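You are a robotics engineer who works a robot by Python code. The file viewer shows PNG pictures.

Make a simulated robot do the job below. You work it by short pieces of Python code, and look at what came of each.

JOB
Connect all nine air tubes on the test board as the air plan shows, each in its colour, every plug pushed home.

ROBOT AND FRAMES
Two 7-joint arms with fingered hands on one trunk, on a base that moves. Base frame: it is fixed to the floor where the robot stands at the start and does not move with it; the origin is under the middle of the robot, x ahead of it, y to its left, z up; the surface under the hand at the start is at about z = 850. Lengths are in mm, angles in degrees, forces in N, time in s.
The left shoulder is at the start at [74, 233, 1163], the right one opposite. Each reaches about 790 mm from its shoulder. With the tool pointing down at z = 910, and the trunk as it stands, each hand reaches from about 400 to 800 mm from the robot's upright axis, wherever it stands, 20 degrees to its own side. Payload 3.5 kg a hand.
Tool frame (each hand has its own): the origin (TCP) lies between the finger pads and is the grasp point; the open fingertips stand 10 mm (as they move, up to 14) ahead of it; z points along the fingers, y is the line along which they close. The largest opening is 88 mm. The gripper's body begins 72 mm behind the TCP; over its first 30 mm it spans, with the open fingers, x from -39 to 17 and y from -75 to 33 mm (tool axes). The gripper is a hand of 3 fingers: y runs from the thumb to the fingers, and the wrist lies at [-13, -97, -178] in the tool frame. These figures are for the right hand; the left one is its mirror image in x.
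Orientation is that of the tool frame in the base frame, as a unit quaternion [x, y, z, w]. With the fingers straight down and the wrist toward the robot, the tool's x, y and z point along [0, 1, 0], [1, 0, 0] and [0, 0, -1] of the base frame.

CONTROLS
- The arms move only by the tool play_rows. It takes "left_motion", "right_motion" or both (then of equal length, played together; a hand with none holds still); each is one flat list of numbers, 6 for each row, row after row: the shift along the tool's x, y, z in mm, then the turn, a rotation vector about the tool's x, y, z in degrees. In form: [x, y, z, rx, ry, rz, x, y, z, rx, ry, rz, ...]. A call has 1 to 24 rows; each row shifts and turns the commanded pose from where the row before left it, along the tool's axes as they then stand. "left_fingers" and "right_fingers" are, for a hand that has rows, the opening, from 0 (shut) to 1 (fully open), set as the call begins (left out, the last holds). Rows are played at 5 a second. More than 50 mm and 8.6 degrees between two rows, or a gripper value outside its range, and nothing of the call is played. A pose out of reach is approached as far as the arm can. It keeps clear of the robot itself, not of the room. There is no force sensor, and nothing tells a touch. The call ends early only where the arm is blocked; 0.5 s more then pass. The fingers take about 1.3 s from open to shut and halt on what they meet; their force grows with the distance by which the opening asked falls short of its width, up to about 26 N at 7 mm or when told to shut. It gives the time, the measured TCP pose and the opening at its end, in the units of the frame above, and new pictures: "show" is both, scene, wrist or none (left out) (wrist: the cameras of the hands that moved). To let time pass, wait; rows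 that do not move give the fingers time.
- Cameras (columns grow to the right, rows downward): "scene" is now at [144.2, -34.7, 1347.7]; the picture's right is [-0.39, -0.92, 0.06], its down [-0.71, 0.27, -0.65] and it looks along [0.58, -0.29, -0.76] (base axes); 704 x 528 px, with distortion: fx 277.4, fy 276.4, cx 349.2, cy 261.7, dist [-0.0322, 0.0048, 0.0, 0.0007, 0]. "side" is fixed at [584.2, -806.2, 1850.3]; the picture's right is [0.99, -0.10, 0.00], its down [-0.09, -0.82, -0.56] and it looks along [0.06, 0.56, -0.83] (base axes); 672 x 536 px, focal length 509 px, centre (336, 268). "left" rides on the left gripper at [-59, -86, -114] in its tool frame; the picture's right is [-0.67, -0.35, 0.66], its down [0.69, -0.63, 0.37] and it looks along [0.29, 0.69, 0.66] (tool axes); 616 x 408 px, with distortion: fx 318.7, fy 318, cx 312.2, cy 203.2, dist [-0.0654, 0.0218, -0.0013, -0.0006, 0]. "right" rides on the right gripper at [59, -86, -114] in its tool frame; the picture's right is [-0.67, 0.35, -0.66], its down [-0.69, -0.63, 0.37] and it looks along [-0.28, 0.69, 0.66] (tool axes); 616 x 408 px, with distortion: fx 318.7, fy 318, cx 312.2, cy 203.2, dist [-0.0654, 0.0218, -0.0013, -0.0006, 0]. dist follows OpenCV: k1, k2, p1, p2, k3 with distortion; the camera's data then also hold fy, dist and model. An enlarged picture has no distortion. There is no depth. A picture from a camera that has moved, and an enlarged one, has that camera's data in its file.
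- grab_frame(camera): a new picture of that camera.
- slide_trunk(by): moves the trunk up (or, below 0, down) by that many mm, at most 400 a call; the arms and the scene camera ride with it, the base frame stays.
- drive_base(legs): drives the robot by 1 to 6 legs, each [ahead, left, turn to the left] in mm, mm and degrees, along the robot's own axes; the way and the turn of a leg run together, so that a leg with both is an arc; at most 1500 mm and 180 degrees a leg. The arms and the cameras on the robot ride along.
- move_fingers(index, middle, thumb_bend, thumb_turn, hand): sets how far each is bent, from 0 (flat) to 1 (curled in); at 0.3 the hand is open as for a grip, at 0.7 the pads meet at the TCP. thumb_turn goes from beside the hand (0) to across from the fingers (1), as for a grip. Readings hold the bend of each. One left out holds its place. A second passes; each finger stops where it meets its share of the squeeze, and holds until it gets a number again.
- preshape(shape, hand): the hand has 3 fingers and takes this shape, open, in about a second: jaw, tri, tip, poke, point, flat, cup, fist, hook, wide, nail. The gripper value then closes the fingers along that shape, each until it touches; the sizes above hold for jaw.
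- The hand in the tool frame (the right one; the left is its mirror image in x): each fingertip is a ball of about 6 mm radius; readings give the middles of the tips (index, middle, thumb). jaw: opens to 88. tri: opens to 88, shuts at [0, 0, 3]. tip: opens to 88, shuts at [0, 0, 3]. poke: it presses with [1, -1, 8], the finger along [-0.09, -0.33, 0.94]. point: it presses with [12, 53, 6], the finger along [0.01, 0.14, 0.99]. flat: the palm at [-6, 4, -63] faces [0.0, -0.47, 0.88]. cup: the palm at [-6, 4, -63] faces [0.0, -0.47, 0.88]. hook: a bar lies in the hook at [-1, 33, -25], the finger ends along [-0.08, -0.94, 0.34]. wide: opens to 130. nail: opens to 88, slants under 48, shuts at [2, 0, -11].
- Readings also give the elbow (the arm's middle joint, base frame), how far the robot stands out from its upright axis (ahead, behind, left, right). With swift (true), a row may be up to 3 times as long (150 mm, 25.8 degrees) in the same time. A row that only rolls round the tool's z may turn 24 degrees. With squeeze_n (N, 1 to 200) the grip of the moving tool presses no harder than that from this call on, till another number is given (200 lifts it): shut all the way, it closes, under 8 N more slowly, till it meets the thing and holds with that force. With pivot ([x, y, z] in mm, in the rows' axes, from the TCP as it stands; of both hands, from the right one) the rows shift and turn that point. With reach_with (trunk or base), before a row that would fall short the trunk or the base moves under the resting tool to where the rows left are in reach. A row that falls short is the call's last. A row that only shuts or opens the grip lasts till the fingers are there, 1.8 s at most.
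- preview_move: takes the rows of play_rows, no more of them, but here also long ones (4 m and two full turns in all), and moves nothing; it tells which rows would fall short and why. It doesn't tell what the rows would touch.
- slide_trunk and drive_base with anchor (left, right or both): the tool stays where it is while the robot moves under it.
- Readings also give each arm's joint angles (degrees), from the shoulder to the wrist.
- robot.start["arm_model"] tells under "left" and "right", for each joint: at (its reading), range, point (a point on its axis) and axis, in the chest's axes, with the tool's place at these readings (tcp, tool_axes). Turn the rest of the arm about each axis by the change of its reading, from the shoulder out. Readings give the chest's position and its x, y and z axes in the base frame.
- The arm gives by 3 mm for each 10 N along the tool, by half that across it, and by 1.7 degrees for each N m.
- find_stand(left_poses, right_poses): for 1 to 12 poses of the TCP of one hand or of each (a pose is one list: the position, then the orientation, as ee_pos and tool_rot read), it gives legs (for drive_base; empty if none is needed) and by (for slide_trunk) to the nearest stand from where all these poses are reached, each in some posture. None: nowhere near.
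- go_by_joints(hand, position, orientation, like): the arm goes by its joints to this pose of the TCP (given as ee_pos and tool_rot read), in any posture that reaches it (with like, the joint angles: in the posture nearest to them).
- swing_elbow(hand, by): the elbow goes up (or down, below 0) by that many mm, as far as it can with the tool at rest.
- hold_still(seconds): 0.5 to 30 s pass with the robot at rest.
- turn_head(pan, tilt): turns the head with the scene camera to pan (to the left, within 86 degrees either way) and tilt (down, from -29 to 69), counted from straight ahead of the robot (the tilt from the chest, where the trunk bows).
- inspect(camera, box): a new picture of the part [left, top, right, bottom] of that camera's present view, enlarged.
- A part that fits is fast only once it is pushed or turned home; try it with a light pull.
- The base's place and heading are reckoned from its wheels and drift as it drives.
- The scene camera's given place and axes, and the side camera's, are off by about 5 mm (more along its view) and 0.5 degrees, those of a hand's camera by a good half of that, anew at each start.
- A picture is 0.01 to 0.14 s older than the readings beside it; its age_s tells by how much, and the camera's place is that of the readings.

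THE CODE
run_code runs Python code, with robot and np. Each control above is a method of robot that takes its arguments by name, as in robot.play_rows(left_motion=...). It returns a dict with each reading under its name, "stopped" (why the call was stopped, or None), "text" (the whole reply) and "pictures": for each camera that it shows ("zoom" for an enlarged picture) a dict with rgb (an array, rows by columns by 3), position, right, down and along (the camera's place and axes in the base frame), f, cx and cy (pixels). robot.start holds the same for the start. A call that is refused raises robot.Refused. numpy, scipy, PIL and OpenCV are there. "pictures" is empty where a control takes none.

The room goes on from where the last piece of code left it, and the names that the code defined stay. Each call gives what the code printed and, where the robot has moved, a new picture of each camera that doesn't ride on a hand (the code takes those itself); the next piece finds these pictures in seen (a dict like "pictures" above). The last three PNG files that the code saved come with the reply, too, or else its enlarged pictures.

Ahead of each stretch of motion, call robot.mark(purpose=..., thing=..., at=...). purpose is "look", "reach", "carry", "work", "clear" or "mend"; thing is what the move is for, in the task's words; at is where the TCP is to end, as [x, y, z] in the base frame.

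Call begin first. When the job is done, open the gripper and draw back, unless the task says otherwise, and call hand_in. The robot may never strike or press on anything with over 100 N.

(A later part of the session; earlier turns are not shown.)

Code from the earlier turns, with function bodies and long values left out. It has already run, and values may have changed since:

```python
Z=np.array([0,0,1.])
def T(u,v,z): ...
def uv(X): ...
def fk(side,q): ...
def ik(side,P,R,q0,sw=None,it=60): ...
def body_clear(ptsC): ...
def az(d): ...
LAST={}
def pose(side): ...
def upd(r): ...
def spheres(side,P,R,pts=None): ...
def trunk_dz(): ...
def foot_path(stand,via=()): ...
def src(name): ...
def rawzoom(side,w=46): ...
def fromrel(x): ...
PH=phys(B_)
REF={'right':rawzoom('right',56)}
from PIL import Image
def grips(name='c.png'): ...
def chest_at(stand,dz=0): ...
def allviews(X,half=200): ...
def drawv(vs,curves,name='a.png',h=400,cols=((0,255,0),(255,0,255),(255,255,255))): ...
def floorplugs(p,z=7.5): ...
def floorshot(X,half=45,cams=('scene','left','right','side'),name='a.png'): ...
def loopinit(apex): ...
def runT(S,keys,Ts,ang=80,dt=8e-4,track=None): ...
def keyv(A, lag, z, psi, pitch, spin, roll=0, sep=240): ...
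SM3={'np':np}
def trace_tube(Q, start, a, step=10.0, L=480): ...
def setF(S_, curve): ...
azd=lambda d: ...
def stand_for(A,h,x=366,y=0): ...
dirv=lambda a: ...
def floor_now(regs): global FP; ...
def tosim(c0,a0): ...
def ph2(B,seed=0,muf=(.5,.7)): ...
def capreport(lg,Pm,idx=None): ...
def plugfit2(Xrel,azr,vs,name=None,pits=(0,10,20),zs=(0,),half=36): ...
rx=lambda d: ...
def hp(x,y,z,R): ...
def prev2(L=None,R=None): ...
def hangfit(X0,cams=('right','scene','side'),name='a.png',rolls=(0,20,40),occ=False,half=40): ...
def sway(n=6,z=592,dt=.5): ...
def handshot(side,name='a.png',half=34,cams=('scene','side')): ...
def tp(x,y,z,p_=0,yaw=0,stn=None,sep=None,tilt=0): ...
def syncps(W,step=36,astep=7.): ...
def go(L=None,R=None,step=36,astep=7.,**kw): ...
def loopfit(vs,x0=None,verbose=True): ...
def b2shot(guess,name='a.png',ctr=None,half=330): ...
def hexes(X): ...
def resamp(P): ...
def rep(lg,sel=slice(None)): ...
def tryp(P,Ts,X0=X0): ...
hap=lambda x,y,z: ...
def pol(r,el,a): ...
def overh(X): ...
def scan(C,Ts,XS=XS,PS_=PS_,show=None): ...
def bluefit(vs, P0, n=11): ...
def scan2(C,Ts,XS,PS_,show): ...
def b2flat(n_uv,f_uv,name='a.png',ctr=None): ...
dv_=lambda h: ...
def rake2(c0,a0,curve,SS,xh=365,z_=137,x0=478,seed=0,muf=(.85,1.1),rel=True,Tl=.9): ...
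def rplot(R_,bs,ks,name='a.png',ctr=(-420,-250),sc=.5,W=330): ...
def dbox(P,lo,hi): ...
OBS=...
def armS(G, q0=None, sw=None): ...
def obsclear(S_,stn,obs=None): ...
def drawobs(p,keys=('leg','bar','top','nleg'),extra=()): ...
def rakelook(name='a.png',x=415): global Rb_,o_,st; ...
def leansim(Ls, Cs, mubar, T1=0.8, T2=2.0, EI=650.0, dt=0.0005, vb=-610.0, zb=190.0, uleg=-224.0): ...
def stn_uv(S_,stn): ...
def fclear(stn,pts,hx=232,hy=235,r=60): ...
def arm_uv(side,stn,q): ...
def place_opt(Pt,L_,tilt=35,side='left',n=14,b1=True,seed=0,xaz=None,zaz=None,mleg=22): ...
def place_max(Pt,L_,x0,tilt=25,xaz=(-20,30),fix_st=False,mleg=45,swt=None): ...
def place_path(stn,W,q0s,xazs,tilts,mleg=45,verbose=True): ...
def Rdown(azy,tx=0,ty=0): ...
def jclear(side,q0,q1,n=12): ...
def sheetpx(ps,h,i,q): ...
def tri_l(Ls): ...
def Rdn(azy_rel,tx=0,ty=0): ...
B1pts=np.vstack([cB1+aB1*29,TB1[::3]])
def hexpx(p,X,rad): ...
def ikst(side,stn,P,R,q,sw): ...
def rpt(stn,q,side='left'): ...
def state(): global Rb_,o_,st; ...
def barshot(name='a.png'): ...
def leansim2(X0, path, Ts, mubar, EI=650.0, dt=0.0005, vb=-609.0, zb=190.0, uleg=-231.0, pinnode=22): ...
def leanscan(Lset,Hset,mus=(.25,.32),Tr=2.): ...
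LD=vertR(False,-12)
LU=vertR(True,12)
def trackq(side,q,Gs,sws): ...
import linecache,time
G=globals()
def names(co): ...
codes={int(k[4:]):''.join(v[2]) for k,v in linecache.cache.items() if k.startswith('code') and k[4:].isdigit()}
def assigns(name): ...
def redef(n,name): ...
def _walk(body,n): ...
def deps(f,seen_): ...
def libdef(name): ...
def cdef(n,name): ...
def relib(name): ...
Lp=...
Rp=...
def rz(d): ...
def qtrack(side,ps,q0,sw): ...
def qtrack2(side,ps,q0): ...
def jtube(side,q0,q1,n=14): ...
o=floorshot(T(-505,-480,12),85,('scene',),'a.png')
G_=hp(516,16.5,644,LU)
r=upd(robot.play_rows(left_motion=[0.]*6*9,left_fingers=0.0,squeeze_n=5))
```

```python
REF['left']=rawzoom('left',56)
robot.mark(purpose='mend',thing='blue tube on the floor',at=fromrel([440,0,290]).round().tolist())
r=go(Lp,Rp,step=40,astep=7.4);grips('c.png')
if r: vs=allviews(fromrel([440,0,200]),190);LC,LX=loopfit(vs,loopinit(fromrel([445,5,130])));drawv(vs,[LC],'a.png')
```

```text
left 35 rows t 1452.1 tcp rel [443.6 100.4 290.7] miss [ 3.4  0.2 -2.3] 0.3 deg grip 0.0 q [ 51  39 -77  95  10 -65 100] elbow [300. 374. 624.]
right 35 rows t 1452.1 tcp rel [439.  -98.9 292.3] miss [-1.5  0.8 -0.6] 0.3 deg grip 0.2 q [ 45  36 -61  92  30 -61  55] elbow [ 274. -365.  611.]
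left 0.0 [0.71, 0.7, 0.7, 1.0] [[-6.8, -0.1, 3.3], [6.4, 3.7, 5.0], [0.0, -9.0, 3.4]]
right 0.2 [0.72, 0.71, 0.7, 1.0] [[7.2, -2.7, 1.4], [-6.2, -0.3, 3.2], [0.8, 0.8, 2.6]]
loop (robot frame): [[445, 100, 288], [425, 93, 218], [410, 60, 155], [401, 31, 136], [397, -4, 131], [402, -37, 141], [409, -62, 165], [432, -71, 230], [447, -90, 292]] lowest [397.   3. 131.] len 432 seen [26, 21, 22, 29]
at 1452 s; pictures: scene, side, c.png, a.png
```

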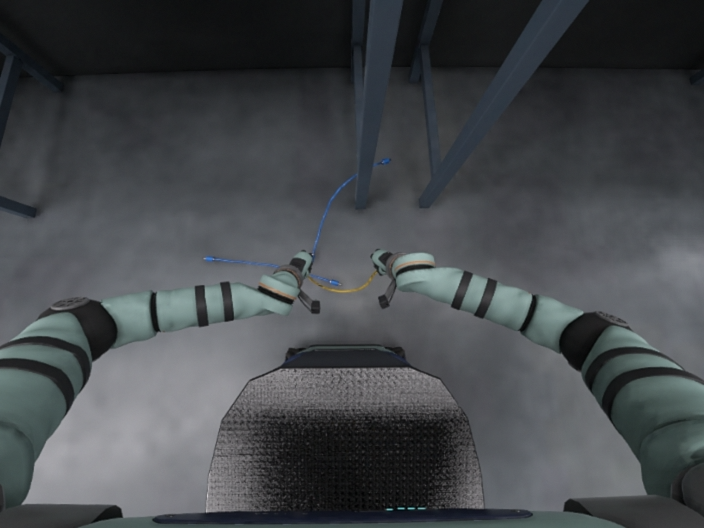

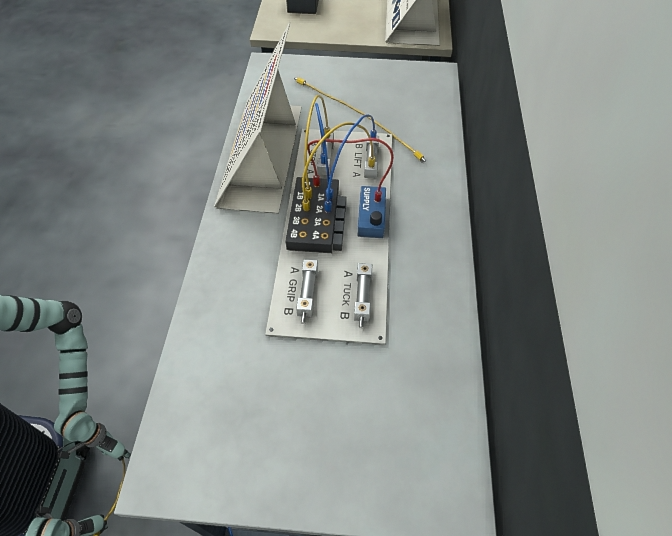

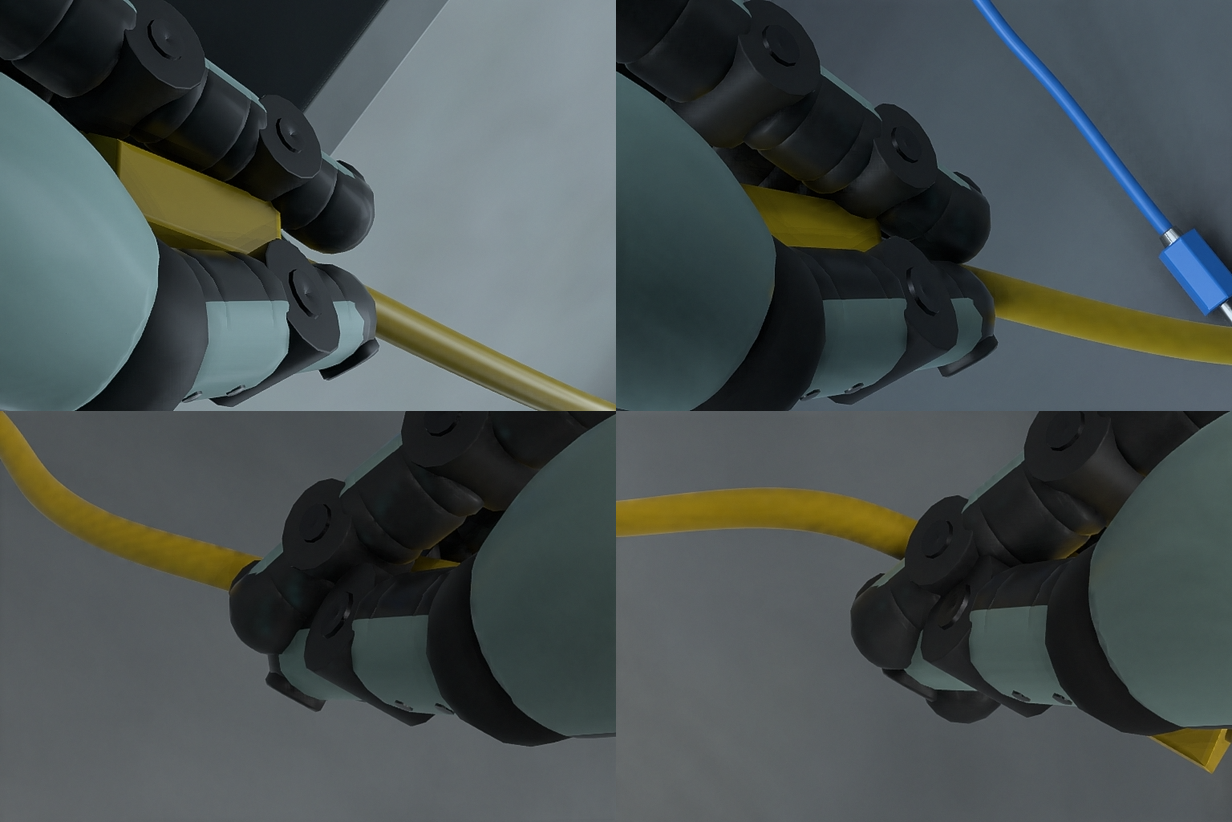

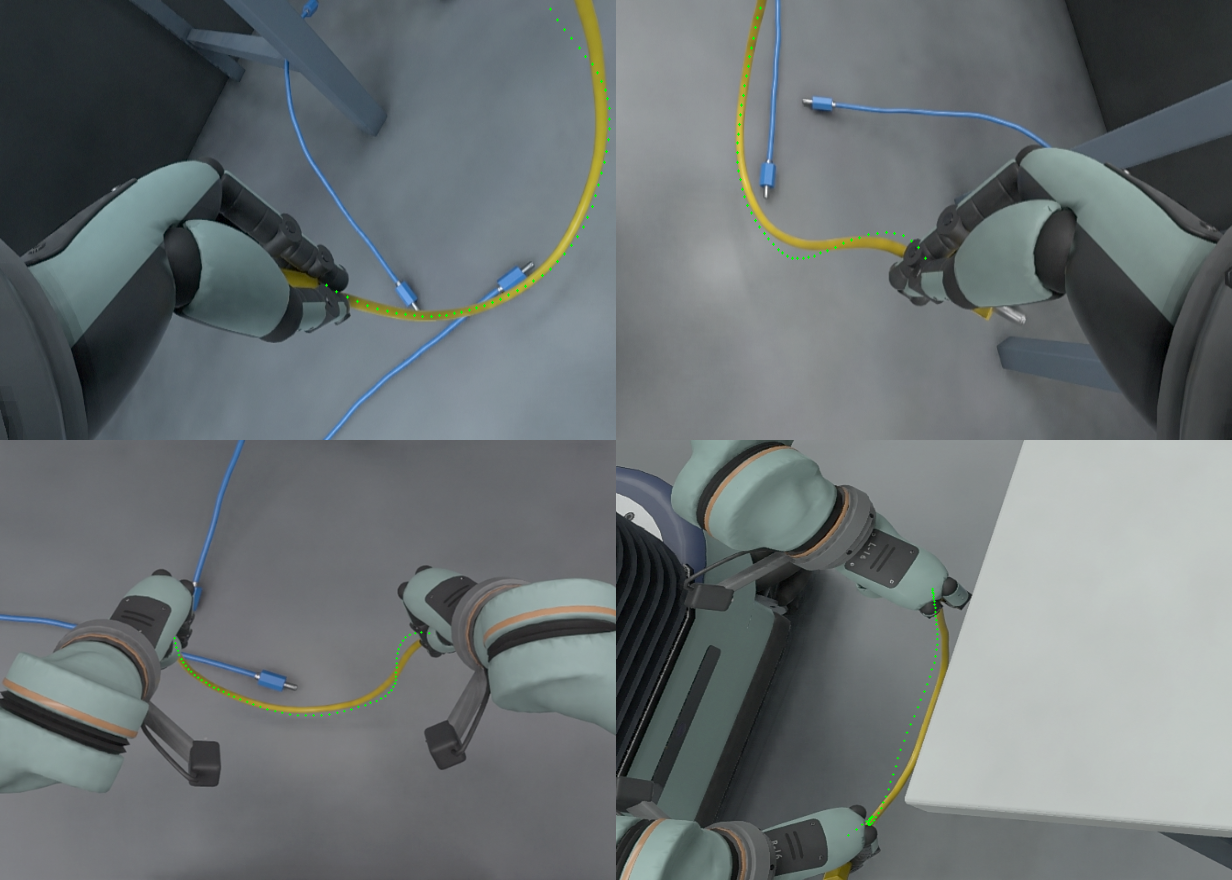

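```python
HEXC={'left':np.array([0,2.,3]),'right':np.array([0,6.,-2])}
LC,LX=loopfit(vs[:3],LX);drawv(vs[:3],[LC],'a.png')
o=floorshot(T(-554,-516,10),40,('scene','left','right'),'c.png');gT=plugfit2([444,39,8],-108,list(o.values()),'b.png',pits=(0,),zs=(0,))
o=floorshot(T(-464,-431,14),40,('scene','left','right'),'c.png');gL=plugfit2([533,122,14],166,[o[k] for k in o if k!='scene']+[o['scene']],'c.png',pits=(-20,-10),zs=(0,))
print(uv(gT['X']),az(gT['a']),uv(gL['X']),az(gL['a']))
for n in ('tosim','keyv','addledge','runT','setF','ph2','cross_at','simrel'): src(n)
```

```text
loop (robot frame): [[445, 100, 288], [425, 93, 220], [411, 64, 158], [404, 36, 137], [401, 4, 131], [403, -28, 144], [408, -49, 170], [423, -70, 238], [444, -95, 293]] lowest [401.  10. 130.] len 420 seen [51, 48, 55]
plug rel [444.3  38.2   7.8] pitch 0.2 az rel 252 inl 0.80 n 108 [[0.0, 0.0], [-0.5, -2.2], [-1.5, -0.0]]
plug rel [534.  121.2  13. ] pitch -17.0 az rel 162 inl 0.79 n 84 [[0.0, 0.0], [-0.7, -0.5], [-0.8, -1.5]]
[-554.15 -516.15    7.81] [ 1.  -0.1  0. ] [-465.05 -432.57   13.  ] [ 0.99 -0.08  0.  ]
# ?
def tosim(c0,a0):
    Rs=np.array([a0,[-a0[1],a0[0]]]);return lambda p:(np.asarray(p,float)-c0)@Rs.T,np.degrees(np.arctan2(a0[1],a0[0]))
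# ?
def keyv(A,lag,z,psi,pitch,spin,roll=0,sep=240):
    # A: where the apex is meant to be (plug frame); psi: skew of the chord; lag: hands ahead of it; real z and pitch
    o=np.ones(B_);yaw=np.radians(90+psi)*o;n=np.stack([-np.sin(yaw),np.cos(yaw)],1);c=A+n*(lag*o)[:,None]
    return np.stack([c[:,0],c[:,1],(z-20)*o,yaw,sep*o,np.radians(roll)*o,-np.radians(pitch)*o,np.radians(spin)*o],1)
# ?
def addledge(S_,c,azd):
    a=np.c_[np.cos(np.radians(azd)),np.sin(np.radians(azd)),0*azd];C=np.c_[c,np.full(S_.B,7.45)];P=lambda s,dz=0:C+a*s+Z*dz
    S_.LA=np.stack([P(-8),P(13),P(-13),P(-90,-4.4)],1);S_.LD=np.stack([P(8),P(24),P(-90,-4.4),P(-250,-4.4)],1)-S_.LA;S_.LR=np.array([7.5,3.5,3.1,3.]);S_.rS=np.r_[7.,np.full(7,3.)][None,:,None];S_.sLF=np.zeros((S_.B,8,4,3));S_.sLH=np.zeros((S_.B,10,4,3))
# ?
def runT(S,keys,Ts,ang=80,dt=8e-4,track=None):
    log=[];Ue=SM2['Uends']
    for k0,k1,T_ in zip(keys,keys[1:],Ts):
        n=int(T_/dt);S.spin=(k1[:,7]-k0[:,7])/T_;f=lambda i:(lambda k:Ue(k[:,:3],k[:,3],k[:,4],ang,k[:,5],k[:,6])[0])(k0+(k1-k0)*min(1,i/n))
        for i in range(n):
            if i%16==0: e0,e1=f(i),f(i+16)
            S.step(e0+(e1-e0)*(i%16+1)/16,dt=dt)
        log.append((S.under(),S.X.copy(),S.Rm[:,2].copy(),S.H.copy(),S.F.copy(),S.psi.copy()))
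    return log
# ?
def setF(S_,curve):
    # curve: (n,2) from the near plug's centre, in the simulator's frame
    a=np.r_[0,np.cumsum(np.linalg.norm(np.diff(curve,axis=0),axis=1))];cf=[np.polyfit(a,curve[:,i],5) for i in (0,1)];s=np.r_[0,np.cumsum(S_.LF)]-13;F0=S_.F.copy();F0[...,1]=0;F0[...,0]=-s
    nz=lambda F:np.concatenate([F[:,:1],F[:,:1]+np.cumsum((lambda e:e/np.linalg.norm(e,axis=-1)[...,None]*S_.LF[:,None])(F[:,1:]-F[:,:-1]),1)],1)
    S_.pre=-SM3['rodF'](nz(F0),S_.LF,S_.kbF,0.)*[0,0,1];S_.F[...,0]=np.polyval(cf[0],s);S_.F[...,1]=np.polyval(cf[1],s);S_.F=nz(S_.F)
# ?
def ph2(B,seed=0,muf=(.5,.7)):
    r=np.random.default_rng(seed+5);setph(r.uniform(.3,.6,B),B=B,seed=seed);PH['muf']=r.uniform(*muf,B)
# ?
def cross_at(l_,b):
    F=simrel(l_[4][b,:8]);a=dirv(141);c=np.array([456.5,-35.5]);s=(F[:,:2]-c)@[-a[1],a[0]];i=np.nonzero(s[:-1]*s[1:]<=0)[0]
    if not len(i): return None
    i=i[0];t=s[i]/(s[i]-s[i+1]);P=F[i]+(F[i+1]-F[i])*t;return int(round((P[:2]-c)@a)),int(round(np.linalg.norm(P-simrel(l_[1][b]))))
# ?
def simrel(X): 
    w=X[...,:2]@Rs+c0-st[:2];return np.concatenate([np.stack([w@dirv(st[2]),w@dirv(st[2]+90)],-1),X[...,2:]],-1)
at 1452 s; pictures: a.png, b.png, c.png
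```

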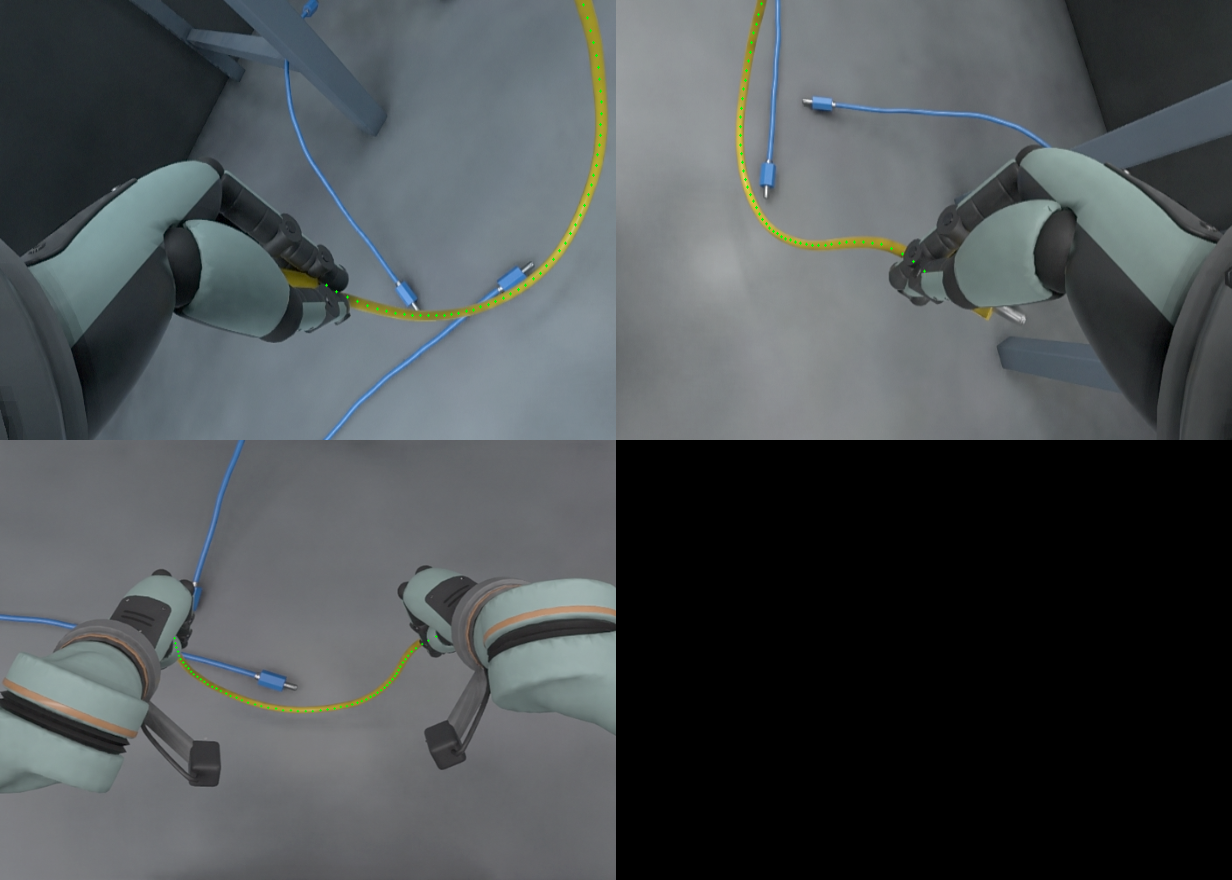

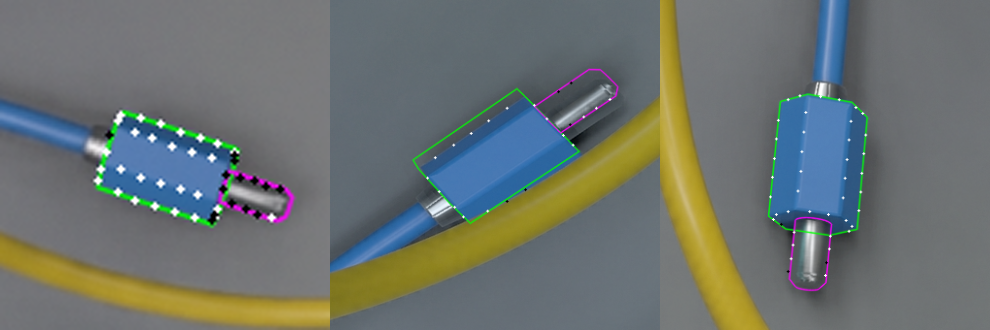

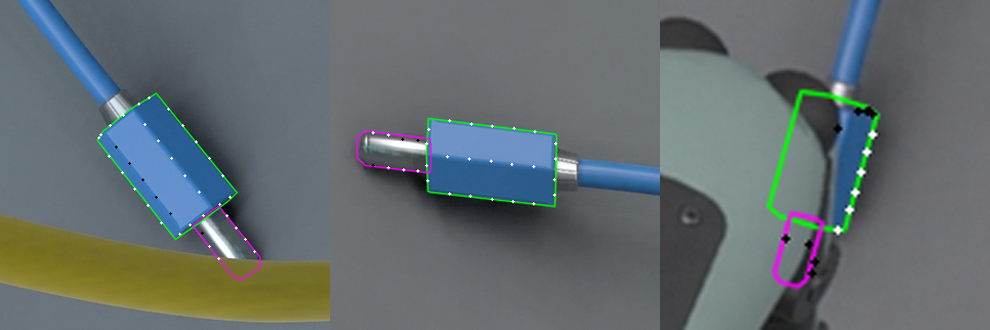

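```python
for n in sorted(codes):
    if 'captrial(' in codes[n] and n>600: print('#####',n);print(codes[n][:2200])
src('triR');print({k:(v if np.ndim(v)==0 else np.round(v[:3],2)) for k,v in PH.items()});print(B1pts if 'B1pts' in G else None)
```

```text
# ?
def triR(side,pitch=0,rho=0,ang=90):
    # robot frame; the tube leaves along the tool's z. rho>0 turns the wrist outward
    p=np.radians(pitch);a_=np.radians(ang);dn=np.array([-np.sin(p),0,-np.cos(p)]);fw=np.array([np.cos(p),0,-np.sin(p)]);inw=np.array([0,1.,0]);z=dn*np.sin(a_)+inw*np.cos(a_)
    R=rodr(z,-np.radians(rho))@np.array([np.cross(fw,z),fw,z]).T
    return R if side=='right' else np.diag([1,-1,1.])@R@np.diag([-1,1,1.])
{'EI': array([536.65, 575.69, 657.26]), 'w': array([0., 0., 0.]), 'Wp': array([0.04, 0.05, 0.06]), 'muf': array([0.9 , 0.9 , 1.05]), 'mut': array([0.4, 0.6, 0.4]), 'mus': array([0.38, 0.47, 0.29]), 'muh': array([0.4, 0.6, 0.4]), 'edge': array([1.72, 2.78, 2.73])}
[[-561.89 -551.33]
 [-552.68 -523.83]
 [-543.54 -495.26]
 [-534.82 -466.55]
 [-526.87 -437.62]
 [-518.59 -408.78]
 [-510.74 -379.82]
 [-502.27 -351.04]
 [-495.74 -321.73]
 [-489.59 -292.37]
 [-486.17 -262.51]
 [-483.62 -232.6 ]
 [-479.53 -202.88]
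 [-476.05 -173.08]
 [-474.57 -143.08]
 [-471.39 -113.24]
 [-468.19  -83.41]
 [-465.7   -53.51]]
at 1452 s; pictures: none, as the robot has not moved
```

```python
cT=uv(gT['X'])[:2];aT=dirv(-108);cL=uv(gL['X'])[:2];aLz=162
Q,ps=floor_now((((-500,-330),200),)) ;TB1=trace_tube(Q,cT,aT);print(TB1[::5].round().tolist())
def addledge2(S_,c,azd,tilt=17):
    a=np.c_[np.cos(np.radians(azd)),np.sin(np.radians(azd)),0*azd];t=np.radians(tilt);a3=a*np.cos(t)-Z*np.sin(t);C=np.c_[c,np.full(S_.B,13.)];P=lambda s:C+a3*s
    S_.LA=np.stack([P(-8),P(13),P(-13),P(-90)],1);S_.LD=np.stack([P(8),P(24),P(-90),P(-200)+Z*25],1)-S_.LA;S_.LR=np.array([7.8,3.5,3.1,3.]);S_.rS=np.r_[7.,np.full(7,3.)][None,:,None];S_.sLF=np.zeros((S_.B,8,4,3));S_.sLH=np.zeros((S_.B,10,4,3))
def cap2(c0,a0,curve,cl,azl,hd,Pm,seed=0,muf=(.85,1.15),noise=2.):
    # pitch, z drag, lag drag, z lift, lag lift, swing, lag pushed, z low, final lead
    B=len(Pm);ts,az0=tosim(np.array(c0,float),a0);ph2(B,seed,muf);r=np.random.default_rng(seed+1);pit,zd,ld,zl,ll,sw,lw,zw,fin=Pm.T;o=np.ones(B);h=hd-az0;e=dirv(h);n=dirv(h+90);A=np.array([16.,0])+r.normal(0,noise,(B,2))
    kk=lambda x,y,z:keyv(A+e*(x*o)[:,None]+n*(y*o)[:,None],0,z,h-180,pit,0);nat=180*np.sin(np.radians(pit))
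    keys=[kk(-32+nat,0,195),kk(-32+nat,0,168),kk(ld,0,zd),kk(ll,0,zl),kk(lw,sw,zl),kk(lw+15,sw,zw),kk(fin,sw,zw),kk(fin-15,sw,205),kk(fin+10,sw,290)]
    S_=SM3['newU'](keys[0],80,**{**PH,'win':(7,17)});setF(S_,ts(curve));addledge2(S_,np.ones((B,1))*ts(cl),(azl-az0)*o);S_.K=6;S_.sT=np.zeros((B,10,6,3));print('ledge',ts(cl).round(),'az',(azl-az0)%360)
    return S_,runT(S_,keys,(.4,1.1,.9,1.1,.8,.9,.6,.7)),keys
Pm=np.array([[0,158,70,zl,50,sw,lw,160,lw+90] for zl in (215,) for lw in (50,80,110,140) for sw in (-80,-100,-120,-140) for k in (0,1)],float)
t0=time.time();S_,lg,keys=cap2(cT,aT,TB1,cL,aLz,66,Pm);print(time.time()-t0);capreport(lg,Pm);Image.new('RGB',(8,8)).save('a.png')
```

```text
[[-554.0, -516.0], [-538.0, -469.0], [-524.0, -421.0], [-506.0, -374.0], [-488.0, -327.0], [-471.0, -280.0], [-453.0, -234.0], [-436.0, -187.0], [-418.0, -140.0], [-401.0, -93.0]]
ledge [-107.   59.] az 270.0
48.814034938812256
[0, 158, 70, 215, 50, -80, 50, 160, 140] [0, 0, 8] 1 [] | [-20, 5, 34] 0 [19] | [-33, 71, 31] 34 [25] | [-32, 74, 8] 33 [24] | [-52, 69, 9] 38 [24] | [-72, 63, 7] 47 []
[0, 158, 70, 215, 50, -80, 50, 160, 140] [0, 1, 8] 1 [] | [-27, 4, 34] -1 [19] | [-38, 68, 33] 30 [24] | [-34, 66, 8] 29 [21] | [-54, 62, 9] 33 [23] | [-96, 75, 33] 45 []
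[0, 158, 70, 215, 50, -100, 50, 160, 140] [0, 1, 8] 1 [] | [-30, 5, 33] 0 [19] | [-36, 63, 9] 25 [] | [-36, 62, 7] 26 [] | [-36, 62, 7] 26 [] | [-36, 62, 7] 26 []
[0, 158, 70, 215, 50, -100, 50, 160, 140] [0, 0, 8] 0 [27] | [-31, 5, 33] 0 [19] | [-43, 77, 23] 32 [] | [-39, 71, 9] 27 [] | [-39, 71, 9] 27 [] | [-39, 71, 9] 27 []
[0, 158, 70, 215, 50, -120, 50, 160, 140] [0, 1, 8] 1 [] | [-17, 4, 35] 0 [19] | [-29, 77, 7] 34 [] | [-29, 77, 7] 34 [] | [-29, 77, 7] 34 [] | [-29, 77, 7] 34 []
[0, 158, 70, 215, 50, -120, 50, 160, 140] [0, 1, 8] 1 [] | [-25, 5, 34] 0 [19] | [-34, 68, 7] 30 [] | [-34, 68, 7] 30 [] | [-34, 68, 7] 30 [] | [-34, 68, 7] 30 []
[0, 158, 70, 215, 50, -140, 50, 160, 140] [-1, 1, 8] 1 [] | [-32, 4, 34] -1 [18] | [-39, 72, 9] 27 [] | [-39, 71, 9] 26 [] | [-38, 69, 9] 24 [] | [-38, 69, 9] 24 []
[0, 158, 70, 215, 50, -140, 50, 160, 140] [0, 1, 8] 1 [] | [-20, 7, 35] 2 [19] | [-32, 76, 7] 34 [] | [-32, 76, 7] 34 [] | [-32, 75, 7] 34 [] | [-32, 75, 7] 34 []
[0, 158, 70, 215, 50, -80, 80, 160, 170] [0, 1, 8] 1 [] | [-24, 5, 34] 0 [19] | [-46, 76, 34] 39 [25] | [-49, 75, 8] 41 [23] | [-76, 80, 9] 64 [] | [-70, 75, 8] 55 []
[0, 158, 70, 215, 50, -80, 80, 160, 170] [0, 1, 8] 2 [] | [-18, 3, 35] -1 [19] | [-41, 77, 34] 39 [25] | [-46, 78, 8] 41 [24] | [-79, 74, 8] 64 [] | [-79, 72, 8] 62 []
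[0, 158, 70, 215, 50, -100, 80, 160, 170] [0, 1, 8] 1 [] | [-25, 3, 34] -1 [19] | [-52, 89, 34] 46 [] | [-49, 88, 11] 43 [23] | [-75, 91, 14] 64 [] | [-117, 116, 7] 65 []
[0, 158, 70, 215, 50, -100, 80, 160, 170] [0, 1, 8] 1 [] | [-27, 5, 33] 1 [19] | [-53, 87, 33] 45 [] | [-49, 83, 11] 39 [21] | [-58, 83, 16] 43 [-20] | [-134, 126, 124] 64 [1]
[0, 158, 70, 215, 50, -120, 80, 160, 170] [-2, 1, 8] 3 [] | [-32, 4, 7] 5 [] | [-32, 4, 7] 5 [] | [-32, 4, 7] 5 [] | [-32, 4, 7] 5 [] | [-32, 4, 7] 5 []
[0, 158, 70, 215, 50, -120, 80, 160, 170] [0, 1, 8] 1 [] | [-32, 3, 34] -1 [18] | [-55, 88, 34] 48 [] | [-48, 78, 14] 35 [20] | [-72, 90, 20] 60 [21] | [-137, 111, 131] 61 [1]
[0, 158, 70, 215, 50, -140, 80, 160, 170] [0, 1, 8] 1 [] | [-20, 4, 34] -1 [19] | [-42, 84, 7] 44 [] | [-42, 84, 7] 44 [] | [-42, 84, 7] 44 [] | [-42, 84, 7] 44 []
[0, 158, 70, 215, 50, -140, 80, 160, 170] [0, 1, 8] 1 [] | [-25, 3, 34] -1 [19] | [-53, 93, 29] 49 [] | [-40, 79, 9] 35 [] | [-38, 78, 9] 34 [] | [-37, 77, 9] 33 []
[0, 158, 70, 215, 50, -80, 110, 160, 200] [0, 1, 8] 3 [] | [-26, 7, 33] 2 [19] | [-66, 81, 34] 48 [] | [-74, 80, 11] 56 [26] | [-75, 75, 15] 48 [-26] | [-149, 162, 130] 60 [-30]
[0, 158, 70, 215, 50, -80, 110, 160, 200] [0, 1, 8] 1 [] | [-20, 5, 35] 0 [19] | [-62, 80, 36] 44 [27] | [-71, 80, 12] 52 [23] | [-68, 73, 12] 41 [-39] | [-145, 158, 134] 61 [-29]
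[0, 158, 70, 215, 50, -100, 110, 160, 200] [-1, 1, 8] 1 [] | [-33, 6, 34] 0 [19] | [-70, 90, 36] 55 [] | [-49, 71, 9] 29 [-28] | [-56, 75, 17] 29 [-46] | [-145, 183, 132] 60 [-39]
[0, 158, 70, 215, 50, -100, 110, 160, 200] [0, 1, 8] 1 [] | [-19, 3, 35] -1 [19] | [-66, 93, 34] 57 [] | [-57, 88, 9] 52 [] | [-56, 86, 8] 52 [] | [-56, 86, 8] 52 []
[0, 158, 70, 215, 50, -120, 110, 160, 200] [-1, 0, 8] 0 [27] | [-35, 5, 34] 0 [19] | [-72, 90, 34] 56 [] | [-47, 65, 9] 25 [] | [-47, 65, 9] 25 [] | [-47, 65, 9] 25 []
[0, 158, 70, 215, 50, -120, 110, 160, 200] [0, 1, 8] 1 [] | [-21, 3, 35] -2 [19] | [-63, 98, 22] 59 [] | [-50, 89, 9] 46 [] | [-50, 89, 9] 46 [] | [-50, 89, 9] 46 []
[0, 158, 70, 215, 50, -140, 110, 160, 200] [0, 1, 8] 1 [] | [-23, 4, 34] -1 [19] | [-48, 88, 9] 43 [] | [-48, 88, 9] 43 [] | [-48, 88, 9] 43 [] | [-48, 88, 9] 43 []
[0, 158, 70, 215, 50, -140, 110, 160, 200] [0, 1, 8] 2 [] | [-16, 2, 35] -2 [19] | [-48, 91, 8] 51 [] | [-48, 92, 7] 51 [] | [-48, 92, 7] 51 [] | [-48, 92, 7] 51 []
[0, 158, 70, 215, 50, -80, 140, 160, 230] [0, 1, 8] 1 [] | [-21, 4, 34] 0 [19] | [-86, 81, 36] 54 [] | [-64, 68, 9] 34 [-41] | [-74, 80, 31] 37 [-37] | [-168, 180, 128] 63 [-52]
[0, 158, 70, 215, 50, -80, 140, 160, 230] [0, 1, 8] 1 [] | [-28, 4, 34] -1 [19] | [-91, 82, 36] 42 [26] | [-95, 86, 32] 41 [5] | [-98, 87, 33] 42 [0] | [-183, 140, 132] 62 [-15]
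[0, 158, 70, 215, 50, -100, 140, 160, 230] [0, 1, 8] 2 [] | [-14, 2, 35] -2 [19] | [-66, 87, 10] 55 [] | [-65, 87, 9] 56 [] | [-65, 87, 9] 56 [] | [-65, 87, 9] 56 []
[0, 158, 70, 215, 50, -100, 140, 160, 230] [0, 1, 7] 2 [] | [-26, 3, 30] 6 [] | [-72, 74, 10] 51 [] | [-70, 73, 9] 50 [] | [-70, 73, 9] 50 [] | [-70, 73, 9] 50 []
[0, 158, 70, 215, 50, -120, 140, 160, 230] [0, 1, 8] 1 [] | [-18, 3, 35] -1 [19] | [-60, 88, 9] 50 [] | [-60, 88, 9] 50 [] | [-60, 88, 9] 50 [] | [-60, 88, 9] 50 []
[0, 158, 70, 215, 50, -120, 140, 160, 230] [0, 1, 8] 1 [] | [-24, 5, 34] 0 [19] | [-58, 82, 9] 46 [] | [-57, 82, 9] 46 [] | [-57, 82, 9] 46 [] | [-57, 82, 9] 46 []
[0, 158, 70, 215, 50, -140, 140, 160, 230] [0, 1, 8] 1 [] | [-23, 4, 34] -1 [19] | [-57, 89, 9] 49 [] | [-57, 89, 9] 49 [] | [-57, 89, 9] 49 [] | [-57, 89, 9] 49 []
[0, 158, 70, 215, 50, -140, 140, 160, 230] [-1, 1, 8] 1 [] | [-26, 4, 35] -1 [19] | [-51, 77, 9] 39 [] | [-51, 77, 9] 39 [] | [-51, 77, 9] 39 [] | [-51, 77, 9] 39 []
at 1452 s; pictures: a.png
```

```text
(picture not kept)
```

```python
TB1=np.array(B1pts)[1:]+(cT-np.array(B1pts)[1])*1.;TB1=np.vstack([TB1,TB1[-1]+[2,25]]);print(TB1[::3].round().tolist())
def cap3(c0,a0,curve,cl,azl,hd,Pm,seed=0,muf=(.85,1.15),noise=2.):
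    # z lift, push, swing, yaw, lag in swing, z low, lag low, final lead
    B=len(Pm);ts,az0=tosim(np.array(c0,float),a0);ph2(B,seed,muf);r=np.random.default_rng(seed+1);zl,pu,sw,yw,ll,zw,lw,fin=Pm.T;o=np.ones(B);h=hd-az0;e=dirv(h);n=dirv(h+90);A=np.array([16.,0])+r.normal(0,noise,(B,2))
    kk=lambda x,y,lag,z,yy=0:keyv(A+e*(x*o)[:,None]+n*(y*o)[:,None],lag,z,h-180+yy,0,0)
    keys=[kk(-32,0,0,195),kk(-32,0,0,168),kk(0,0,70,158),kk(0,0,50,215),kk(pu,0,ll,zl),kk(pu,sw,ll,zl,yw),kk(pu,sw,lw,zw,yw),kk(pu,sw,fin,zw,yw),kk(pu,sw,fin-15,205,yw),kk(pu,sw,fin+10,290,yw)]
    S_=SM3['newU'](keys[0],80,**{**PH,'win':(7,17)});setF(S_,ts(curve));addledge2(S_,np.ones((B,1))*ts(cl),(azl-az0)*o);S_.K=6;S_.sT=np.zeros((B,10,6,3))
    return S_,runT(S_,keys,(.3,1.,.8,.8,1.1,.8,.9,.5,.6)),keys
def capreport3(lg,Pm):
    for b in range(len(Pm)): print(Pm[b,:5].astype(int).tolist(),'|'.join('%s %d %s'%(','.join(map(str,l_[1][b].round().astype(int))),round(float(azd(l_[2][b,:2]))),l_[0][b]) for l_ in (lg[3],lg[4],lg[5],lg[8])))
Pm=np.array([[zl,pu,sw,yw,55,160,70,140] for zl in (220,255) for pu in (50,75) for sw in (-75,-95,-115) for yw in (0,25) for k in (0,1)],float)
t0=time.time();S_,lg,keys=cap3(cT,aT,TB1,cL,aLz,70,Pm);print(time.time()-t0);capreport3(lg,Pm)
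```

```text
[[-554.0, -516.0], [-528.0, -430.0], [-504.0, -343.0], [-488.0, -255.0], [-478.0, -165.0], [-470.0, -76.0]]
55.42569971084595
[220, 50, -75, 0, 55] -51,5,45 -4 [20]|-75,74,39 17 [20]|-72,74,26 12 [-2]|-131,142,119 34 [-55]
[220, 50, -75, 0, 55] -49,6,47 -4 [19]|-71,76,41 13 [20]|-68,82,25 12 [4]|-109,124,107 28 [-85]
[220, 50, -75, 25, 55] -58,5,43 -2 [19]|-79,57,38 17 [19]|-76,58,24 15 [6]|-198,14,234 9 []
[220, 50, -75, 25, 55] -55,5,45 -5 [20]|-75,61,39 12 [20]|-69,59,23 11 [1]|-117,13,159 3 [-63]
[220, 50, -95, 0, 55] -51,5,45 -6 [20]|-76,94,39 17 [20]|-73,95,28 17 [-18]|-134,156,123 38 [-44]
[220, 50, -95, 0, 55] -36,5,50 -14 [21]|-64,92,42 17 [20]|-60,83,20 2 [10]|-117,159,92 26 [-78]
[220, 50, -95, 25, 55] -53,5,45 -6 [20]|-75,79,40 16 [19]|-72,81,24 12 [5]|-96,74,93 14 [-81]
[220, 50, -95, 25, 55] -42,5,48 -12 [21]|-67,82,41 11 [19]|-63,78,21 2 [9]|-89,69,80 6 [-88]
[220, 50, -115, 0, 55] -51,5,45 -6 [20]|-81,108,40 29 [22]|-76,104,32 20 [-21]|-154,170,127 46 [-17]
[220, 50, -115, 0, 55] -54,5,45 -6 [20]|-83,107,39 28 [21]|-80,105,34 20 [-16]|-146,152,133 36 [-42]
[220, 50, -115, 25, 55] -46,4,47 -11 [20]|-69,95,41 23 [18]|-63,87,22 9 [9]|-79,77,76 12 [-96]
[220, 50, -115, 25, 55] -48,5,45 -4 [20]|-80,92,37 29 [19]|-76,91,28 22 [9]|-102,82,129 20 [-50]
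[220, 75, -75, 0, 55] -72,5,49 -11 [20]|-103,79,39 -2 [19]|-103,82,32 -2 [9]|-148,141,128 23 [-51]
[220, 75, -75, 0, 55] -75,4,46 -5 [20]|-107,73,38 16 [20]|-106,77,29 15 [13]|-193,207,11 56 []
[220, 75, -75, 25, 55] -66,5,48 -8 [20]|-95,65,38 3 [21]|-93,67,33 1 [22]|-126,40,117 -5 [-57]
[220, 75, -75, 25, 55] -68,7,48 -3 [19]|-96,64,40 15 [19]|-95,67,33 13 [23]|-121,54,129 13 [-66]
[220, 75, -95, 0, 55] -72,9,46 -5 [20]|-108,98,37 20 [21]|-109,100,36 19 [17]|-195,214,26 62 []
[220, 75, -95, 0, 55] -68,6,48 -6 [20]|-101,96,38 16 [20]|-101,99,37 15 [8]|-190,227,25 59 []
[220, 75, -95, 25, 55] -72,4,47 -6 [20]|-102,80,39 15 [19]|-101,83,32 13 []|-141,51,133 1 [-41]
[220, 75, -95, 25, 55] -73,5,47 -5 [20]|-103,77,38 19 [19]|-101,79,30 17 []|-122,64,124 15 [-65]
[220, 75, -115, 0, 55] -74,7,48 -3 [20]|-119,113,37 31 [22]|-119,114,37 29 []|-191,143,125 47 [-11]
[220, 75, -115, 0, 55] -76,6,46 -3 [19]|-122,107,35 34 [26]|-123,108,34 33 []|-127,126,7 38 []
[220, 75, -115, 25, 55] -71,5,47 -8 [20]|-103,96,38 19 [19]|-103,98,36 16 []|-140,77,131 8 [-38]
[220, 75, -115, 25, 55] -67,6,49 -8 [20]|-100,100,39 18 [19]|-99,101,38 16 [25]|-115,75,127 9 [-54]
[255, 50, -75, 0, 55] -53,8,74 -6 [23]|-67,79,70 12 [23]|-59,83,18 11 [13]|-114,144,94 30 [-84]
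[255, 50, -75, 0, 55] -53,7,75 -6 [22]|-65,80,71 12 [23]|-60,84,21 12 [13]|-114,143,105 31 [-85]
[255, 50, -75, 25, 55] -48,5,75 -12 [23]|-61,68,70 -1 [24]|-58,73,16 0 [7]|-56,48,60 2 [-132]
[255, 50, -75, 25, 55] -45,6,76 -13 [24]|-59,70,71 0 [24]|-53,69,14 -5 [17]|-119,26,126 -28 [-38]
[255, 50, -95, 0, 55] -47,4,75 -13 [23]|-62,95,70 14 [23]|-53,99,17 14 [13]|-121,175,96 37 [-86]
[255, 50, -95, 0, 55] -54,9,76 -7 [23]|-70,99,70 22 [24]|-61,110,26 25 [-16]|-119,163,101 38 [-79]
[255, 50, -95, 25, 55] -51,5,75 -11 [23]|-62,84,71 14 [22]|-56,86,14 14 [15]|-85,76,65 17 [-104]
[255, 50, -95, 25, 55] -60,7,73 -5 [22]|-76,81,69 22 [22]|-68,88,23 20 [9]|-88,62,100 17 [-79]
[255, 50, -115, 0, 55] -55,3,74 -6 [22]|-80,109,67 35 [26]|-73,121,36 33 [-19]|-160,169,144 50 [-40]
[255, 50, -115, 0, 55] -49,6,75 -11 [23]|-70,114,68 28 [25]|-61,124,28 28 [-10]|-147,174,148 43 [-52]
[255, 50, -115, 25, 55] -58,7,74 -6 [22]|-78,100,69 28 [22]|-64,104,26 24 [4]|-82,84,87 20 [-94]
[255, 50, -115, 25, 55] -53,5,74 -6 [22]|-72,98,69 28 [22]|-59,101,24 24 [9]|-78,89,90 22 [-95]
[255, 75, -75, 0, 55] -70,6,77 -11 [24]|-95,78,69 10 [22]|-81,80,28 9 [-12]|-143,154,112 36 [-73]
[255, 75, -75, 0, 55] -64,7,78 -14 [24]|-86,81,72 -4 [22]|-80,84,30 -3 [-5]|-122,136,72 21 [-96]
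[255, 75, -75, 25, 55] -73,7,76 -10 [23]|-91,64,69 -2 [24]|-80,77,25 7 [4]|-112,59,46 14 [-117]
[255, 75, -75, 25, 55] -76,4,76 -7 [23]|-94,63,70 12 [22]|-85,68,32 12 [12]|-104,51,102 13 [-89]
[255, 75, -95, 0, 55] -69,5,76 -10 [24]|-100,94,67 23 [24]|-89,96,37 19 [-4]|-155,162,120 41 [-55]
[255, 75, -95, 0, 55] -79,7,76 -6 [23]|-104,97,69 24 [24]|-94,100,38 22 [1]|-158,162,127 41 [-56]
[255, 75, -95, 25, 55] -70,8,77 -7 [23]|-89,88,71 16 [22]|-79,92,30 15 [14]|-107,79,68 18 [-101]
[255, 75, -95, 25, 55] -72,8,78 -7 [23]|-91,88,72 18 [22]|-80,90,30 17 [14]|-99,68,109 14 [-84]
[255, 75, -115, 0, 55] -58,7,80 -14 [26]|-78,117,71 24 [25]|-70,124,37 23 [-17]|-138,185,104 44 [-78]
[255, 75, -115, 0, 55] -71,6,76 -8 [23]|-99,115,68 26 [24]|-91,121,44 24 [-2]|-150,184,121 44 [-50]
[255, 75, -115, 25, 55] -71,7,78 -7 [23]|-94,103,70 27 [22]|-81,107,35 23 [13]|-112,97,141 23 [-86]
[255, 75, -115, 25, 55] -74,2,76 -7 [22]|-99,94,69 25 [21]|-81,86,27 18 [13]|-122,94,134 26 [-63]
at 1452 s; pictures: none, as the robot has not moved
```

```python
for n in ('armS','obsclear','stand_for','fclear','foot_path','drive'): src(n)
A0=cT+aT*16;HD=70;e_=dirv(HD);n_=dirv(HD+90)
KS=[(-32,0,152),(70,0,143),(105,0,205),(105,-90,205),(120,-90,155),(170,-90,155)]
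RELS=[(400,20),(385,35),(385,35),None,None,(440,-30)]
for h in (30,38,46):
  print('heading',h);stn=None
  for k,rl in zip(KS,RELS):
    c=A0+e_*k[0]+n_*k[1]
    if rl: stn=np.r_[c-dirv(h)*rl[0]-dirv(h+90)*rl[1],h]
    w=c-stn[:2];rl=(w@dirv(h),w@dirv(h+90));K_=tp(rl[0],rl[1],k[2],-10,yaw=HD-h,stn=stn);ch=chest_at(stn,trunk_dz());s=''
    for sd in ('left','right'):
      for sw in ((45,) if sd=='left' else (50,25)):
        pc,Rc=ch;q,e=ik(sd,Rc.T@(K_[sd][0]-pc),Rc.T@K_[sd][1],LAST[sd+'_joint angles'],sw,80);pts=fk(sd,q)[2];S=spheres(sd,*K_[sd],pts@Rc.T+pc);Su=np.array([uv(x) for x in S[:,:3]])
        s+=' %s sw%d e%.0f q%s obs %.0f body %.0f |'%(sd[0],sw,e,q[3:].round().astype(int).tolist(),min((dbox(Su,*v)-S[:,3]).min() for v in OBS.values()),body_clear(pts))
    print(stn.round(),np.round(rl),s)
```

```text
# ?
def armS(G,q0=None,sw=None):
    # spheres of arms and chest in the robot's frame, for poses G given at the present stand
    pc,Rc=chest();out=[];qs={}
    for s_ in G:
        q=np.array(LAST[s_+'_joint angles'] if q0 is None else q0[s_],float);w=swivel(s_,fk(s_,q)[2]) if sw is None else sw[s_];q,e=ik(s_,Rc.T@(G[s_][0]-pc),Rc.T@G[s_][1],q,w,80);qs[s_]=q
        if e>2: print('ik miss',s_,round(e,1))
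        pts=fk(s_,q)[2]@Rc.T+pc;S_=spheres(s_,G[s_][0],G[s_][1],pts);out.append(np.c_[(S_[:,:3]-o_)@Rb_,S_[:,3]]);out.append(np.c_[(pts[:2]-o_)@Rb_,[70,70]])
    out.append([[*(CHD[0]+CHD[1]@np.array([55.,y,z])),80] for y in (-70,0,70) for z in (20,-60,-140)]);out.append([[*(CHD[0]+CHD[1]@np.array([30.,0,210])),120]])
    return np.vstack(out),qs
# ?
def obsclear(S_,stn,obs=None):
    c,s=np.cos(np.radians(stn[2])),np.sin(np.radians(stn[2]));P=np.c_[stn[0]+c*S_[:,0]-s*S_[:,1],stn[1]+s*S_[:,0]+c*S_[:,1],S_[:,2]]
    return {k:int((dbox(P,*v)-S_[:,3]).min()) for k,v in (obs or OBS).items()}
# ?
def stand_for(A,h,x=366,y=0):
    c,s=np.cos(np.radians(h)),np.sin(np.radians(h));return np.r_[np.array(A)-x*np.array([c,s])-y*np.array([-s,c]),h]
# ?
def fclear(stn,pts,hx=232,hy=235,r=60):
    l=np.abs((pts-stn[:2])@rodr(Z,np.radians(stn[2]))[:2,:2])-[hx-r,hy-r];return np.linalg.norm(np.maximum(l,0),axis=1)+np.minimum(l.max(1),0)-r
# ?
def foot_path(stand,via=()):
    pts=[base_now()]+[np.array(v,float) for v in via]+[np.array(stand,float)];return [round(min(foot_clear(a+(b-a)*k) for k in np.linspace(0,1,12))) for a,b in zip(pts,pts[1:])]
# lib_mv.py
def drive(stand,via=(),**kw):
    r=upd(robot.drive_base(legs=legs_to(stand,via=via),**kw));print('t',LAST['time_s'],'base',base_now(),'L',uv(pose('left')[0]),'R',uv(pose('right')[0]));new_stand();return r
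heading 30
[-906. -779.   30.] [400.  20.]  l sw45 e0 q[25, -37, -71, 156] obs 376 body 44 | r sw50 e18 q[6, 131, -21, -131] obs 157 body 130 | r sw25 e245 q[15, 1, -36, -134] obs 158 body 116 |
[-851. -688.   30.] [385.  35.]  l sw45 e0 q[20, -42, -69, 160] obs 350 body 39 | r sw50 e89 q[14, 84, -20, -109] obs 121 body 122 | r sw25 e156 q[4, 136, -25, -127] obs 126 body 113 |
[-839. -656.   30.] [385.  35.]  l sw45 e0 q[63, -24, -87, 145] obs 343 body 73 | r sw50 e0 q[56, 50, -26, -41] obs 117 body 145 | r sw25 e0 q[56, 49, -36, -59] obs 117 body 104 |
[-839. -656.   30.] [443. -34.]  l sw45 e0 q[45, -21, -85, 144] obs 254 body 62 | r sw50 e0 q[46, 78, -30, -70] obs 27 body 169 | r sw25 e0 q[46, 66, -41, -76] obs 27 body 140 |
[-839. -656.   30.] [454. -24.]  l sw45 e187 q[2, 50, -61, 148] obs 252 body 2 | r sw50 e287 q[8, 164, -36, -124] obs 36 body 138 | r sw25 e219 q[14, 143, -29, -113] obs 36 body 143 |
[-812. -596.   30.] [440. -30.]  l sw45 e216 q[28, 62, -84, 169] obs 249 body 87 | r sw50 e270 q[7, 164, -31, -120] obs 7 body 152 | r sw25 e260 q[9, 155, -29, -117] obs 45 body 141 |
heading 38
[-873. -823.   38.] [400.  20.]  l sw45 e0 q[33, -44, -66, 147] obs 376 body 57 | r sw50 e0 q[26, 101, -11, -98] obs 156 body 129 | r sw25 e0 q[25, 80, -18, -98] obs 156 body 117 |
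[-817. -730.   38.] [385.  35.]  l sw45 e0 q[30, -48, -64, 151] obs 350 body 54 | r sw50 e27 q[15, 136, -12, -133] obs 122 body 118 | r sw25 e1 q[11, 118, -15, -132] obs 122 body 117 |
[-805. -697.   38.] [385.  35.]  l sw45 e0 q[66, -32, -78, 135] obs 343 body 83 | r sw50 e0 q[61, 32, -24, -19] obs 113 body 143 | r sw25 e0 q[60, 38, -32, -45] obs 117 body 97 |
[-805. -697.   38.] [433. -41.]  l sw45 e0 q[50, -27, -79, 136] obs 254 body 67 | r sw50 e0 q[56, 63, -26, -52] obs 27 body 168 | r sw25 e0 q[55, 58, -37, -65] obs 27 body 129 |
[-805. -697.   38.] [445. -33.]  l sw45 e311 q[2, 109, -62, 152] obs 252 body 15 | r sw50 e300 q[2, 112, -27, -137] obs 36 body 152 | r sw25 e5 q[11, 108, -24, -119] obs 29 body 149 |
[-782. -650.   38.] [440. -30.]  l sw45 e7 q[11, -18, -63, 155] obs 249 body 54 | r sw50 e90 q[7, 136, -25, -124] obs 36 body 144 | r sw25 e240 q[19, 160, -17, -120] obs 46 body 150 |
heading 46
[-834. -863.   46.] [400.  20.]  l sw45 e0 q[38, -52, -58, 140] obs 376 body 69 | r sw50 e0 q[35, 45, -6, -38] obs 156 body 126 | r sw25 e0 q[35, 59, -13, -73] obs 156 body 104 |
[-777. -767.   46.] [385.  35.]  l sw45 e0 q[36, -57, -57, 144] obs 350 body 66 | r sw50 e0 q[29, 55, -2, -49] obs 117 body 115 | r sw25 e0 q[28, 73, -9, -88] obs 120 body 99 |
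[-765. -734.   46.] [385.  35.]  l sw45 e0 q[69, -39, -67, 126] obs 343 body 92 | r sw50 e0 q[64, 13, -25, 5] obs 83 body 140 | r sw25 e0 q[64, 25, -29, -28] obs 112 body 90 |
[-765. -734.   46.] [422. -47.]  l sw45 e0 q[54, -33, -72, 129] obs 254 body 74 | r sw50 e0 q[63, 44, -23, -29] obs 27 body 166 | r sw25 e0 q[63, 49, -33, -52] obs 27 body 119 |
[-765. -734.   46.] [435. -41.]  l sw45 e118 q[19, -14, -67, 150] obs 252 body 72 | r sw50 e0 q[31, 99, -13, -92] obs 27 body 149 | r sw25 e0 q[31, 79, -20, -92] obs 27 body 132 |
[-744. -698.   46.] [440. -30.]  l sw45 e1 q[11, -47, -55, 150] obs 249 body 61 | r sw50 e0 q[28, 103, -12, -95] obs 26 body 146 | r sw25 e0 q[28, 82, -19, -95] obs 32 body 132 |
at 1452 s; pictures: none, as the robot has not moved
```

```python
LP=dict(sep=200,rho={'left':15,'right':26},ang={'left':92,'right':107},dp={'left':0,'right':6},dz={'left':0,'right':0})
HD=68;e_=dirv(HD);n_=dirv(HD+90)
def chkK(stn,rl,z,p,hd=None,sws=(45,45)):
    K_=tp(rl[0],rl[1],z,p,yaw=(hd or HD)-stn[2],stn=stn);pc,Rc=chest_at(stn,trunk_dz());s='';Ss=[]
    for sd,sw in zip(('left','right'),sws):
        q,e=ik(sd,Rc.T@(K_[sd][0]-pc),Rc.T@K_[sd][1],LAST[sd+'_joint angles'],sw,80);pts=fk(sd,q)[2];W=pts@Rc.T+pc;S=np.vstack([spheres(sd,*K_[sd],W),np.c_[W[:2],[70,70]]]);Ss.append(S[:16]);Su=np.array([uv(x) for x in S[:,:3]])
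        s+=' %s e%.0f q%s %s body %.0f |'%(sd[0],e,q[3:].round().astype(int).tolist(),{k:int((dbox(Su,*v)-S[:,3]).min()) for k,v in OBS.items() if sd=='right' and (dbox(Su,*v)-S[:,3]).min()<120},body_clear(pts))
    return s+' apart %.0f'%(np.linalg.norm(Ss[0][:,None,:3]-Ss[1][None,:,:3],axis=2)-Ss[0][:,3:4]-Ss[1][None,:,3]).min()
KS=[(-15,0,152,-4),(85,0,147,-4),(110,0,205,-9),(110,-90,205,-9),(125,-90,158,-4),(175,-90,158,-4)]
RELS=[(400,15),(385,25),(400,25),None,None,(425,-45)]
for h in (52,):
  for k,rl in zip(KS,RELS):
    c=A0+e_*k[0]+n_*k[1]
    if rl: stn=np.r_[c-dirv(h)*rl[0]-dirv(h+90)*rl[1],h]
    w=c-stn[:2];rl=(w@dirv(h),w@dirv(h+90));print(stn.round(),np.round(rl),chkK(stn,rl,k[2],k[3]))
sA=stand_for(A0-15*e_,52,400,15);FP=np.vstack([TB1,[cL]]);print(sA,foot_path(sA,via=[(-960,-760,25)]));print(list(OBS))
```

```text
[-799. -870.   52.] [400.  15.]  l e0 q[47, -49, -46, 121] {} body 90 | r e0 q[40, -23, -25, 44] {} body 108 | apart 69
[-745. -771.   52.] [385.  25.]  l e0 q[47, -53, -45, 124] {} body 88 | r e0 q[39, -29, -26, 50] {'leg': 109, 'top': 118, 'ntop': 75} body 101 | apart 69
[-744. -760.   52.] [400.  25.]  l e0 q[69, -42, -56, 115] {} body 104 | r e0 q[65, -18, -38, 44] {'leg': 83, 'top': 113, 'nleg': 103, 'ntop': 77} body 119 | apart 69
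[-744. -760.   52.] [425. -62.]  l e0 q[55, -36, -63, 119] {} body 82 | r e0 q[68, -7, -29, 24] {'leg': 56, 'top': 114, 'nleg': 63, 'ntop': 78} body 146 | apart 69
[-744. -760.   52.] [439. -57.]  l e0 q[28, -47, -46, 126] {} body 74 | r e0 q[44, -5, -20, 18] {'leg': 55, 'top': 104, 'nleg': 109, 'ntop': 76} body 137 | apart 69
[-707. -710.   52.] [425. -45.]  l e0 q[36, -45, -48, 123] {} body 76 | r e0 q[46, -9, -22, 24] {'leg': 33, 'top': 53, 'ntop': 61} body 131 | apart 69
[-799.16 -869.72   52.  ] [210, 197]
['leg', 'bar', 'top', 'nleg', 'ntop', 'B2']
at 1452 s; pictures: none, as the robot has not moved
```

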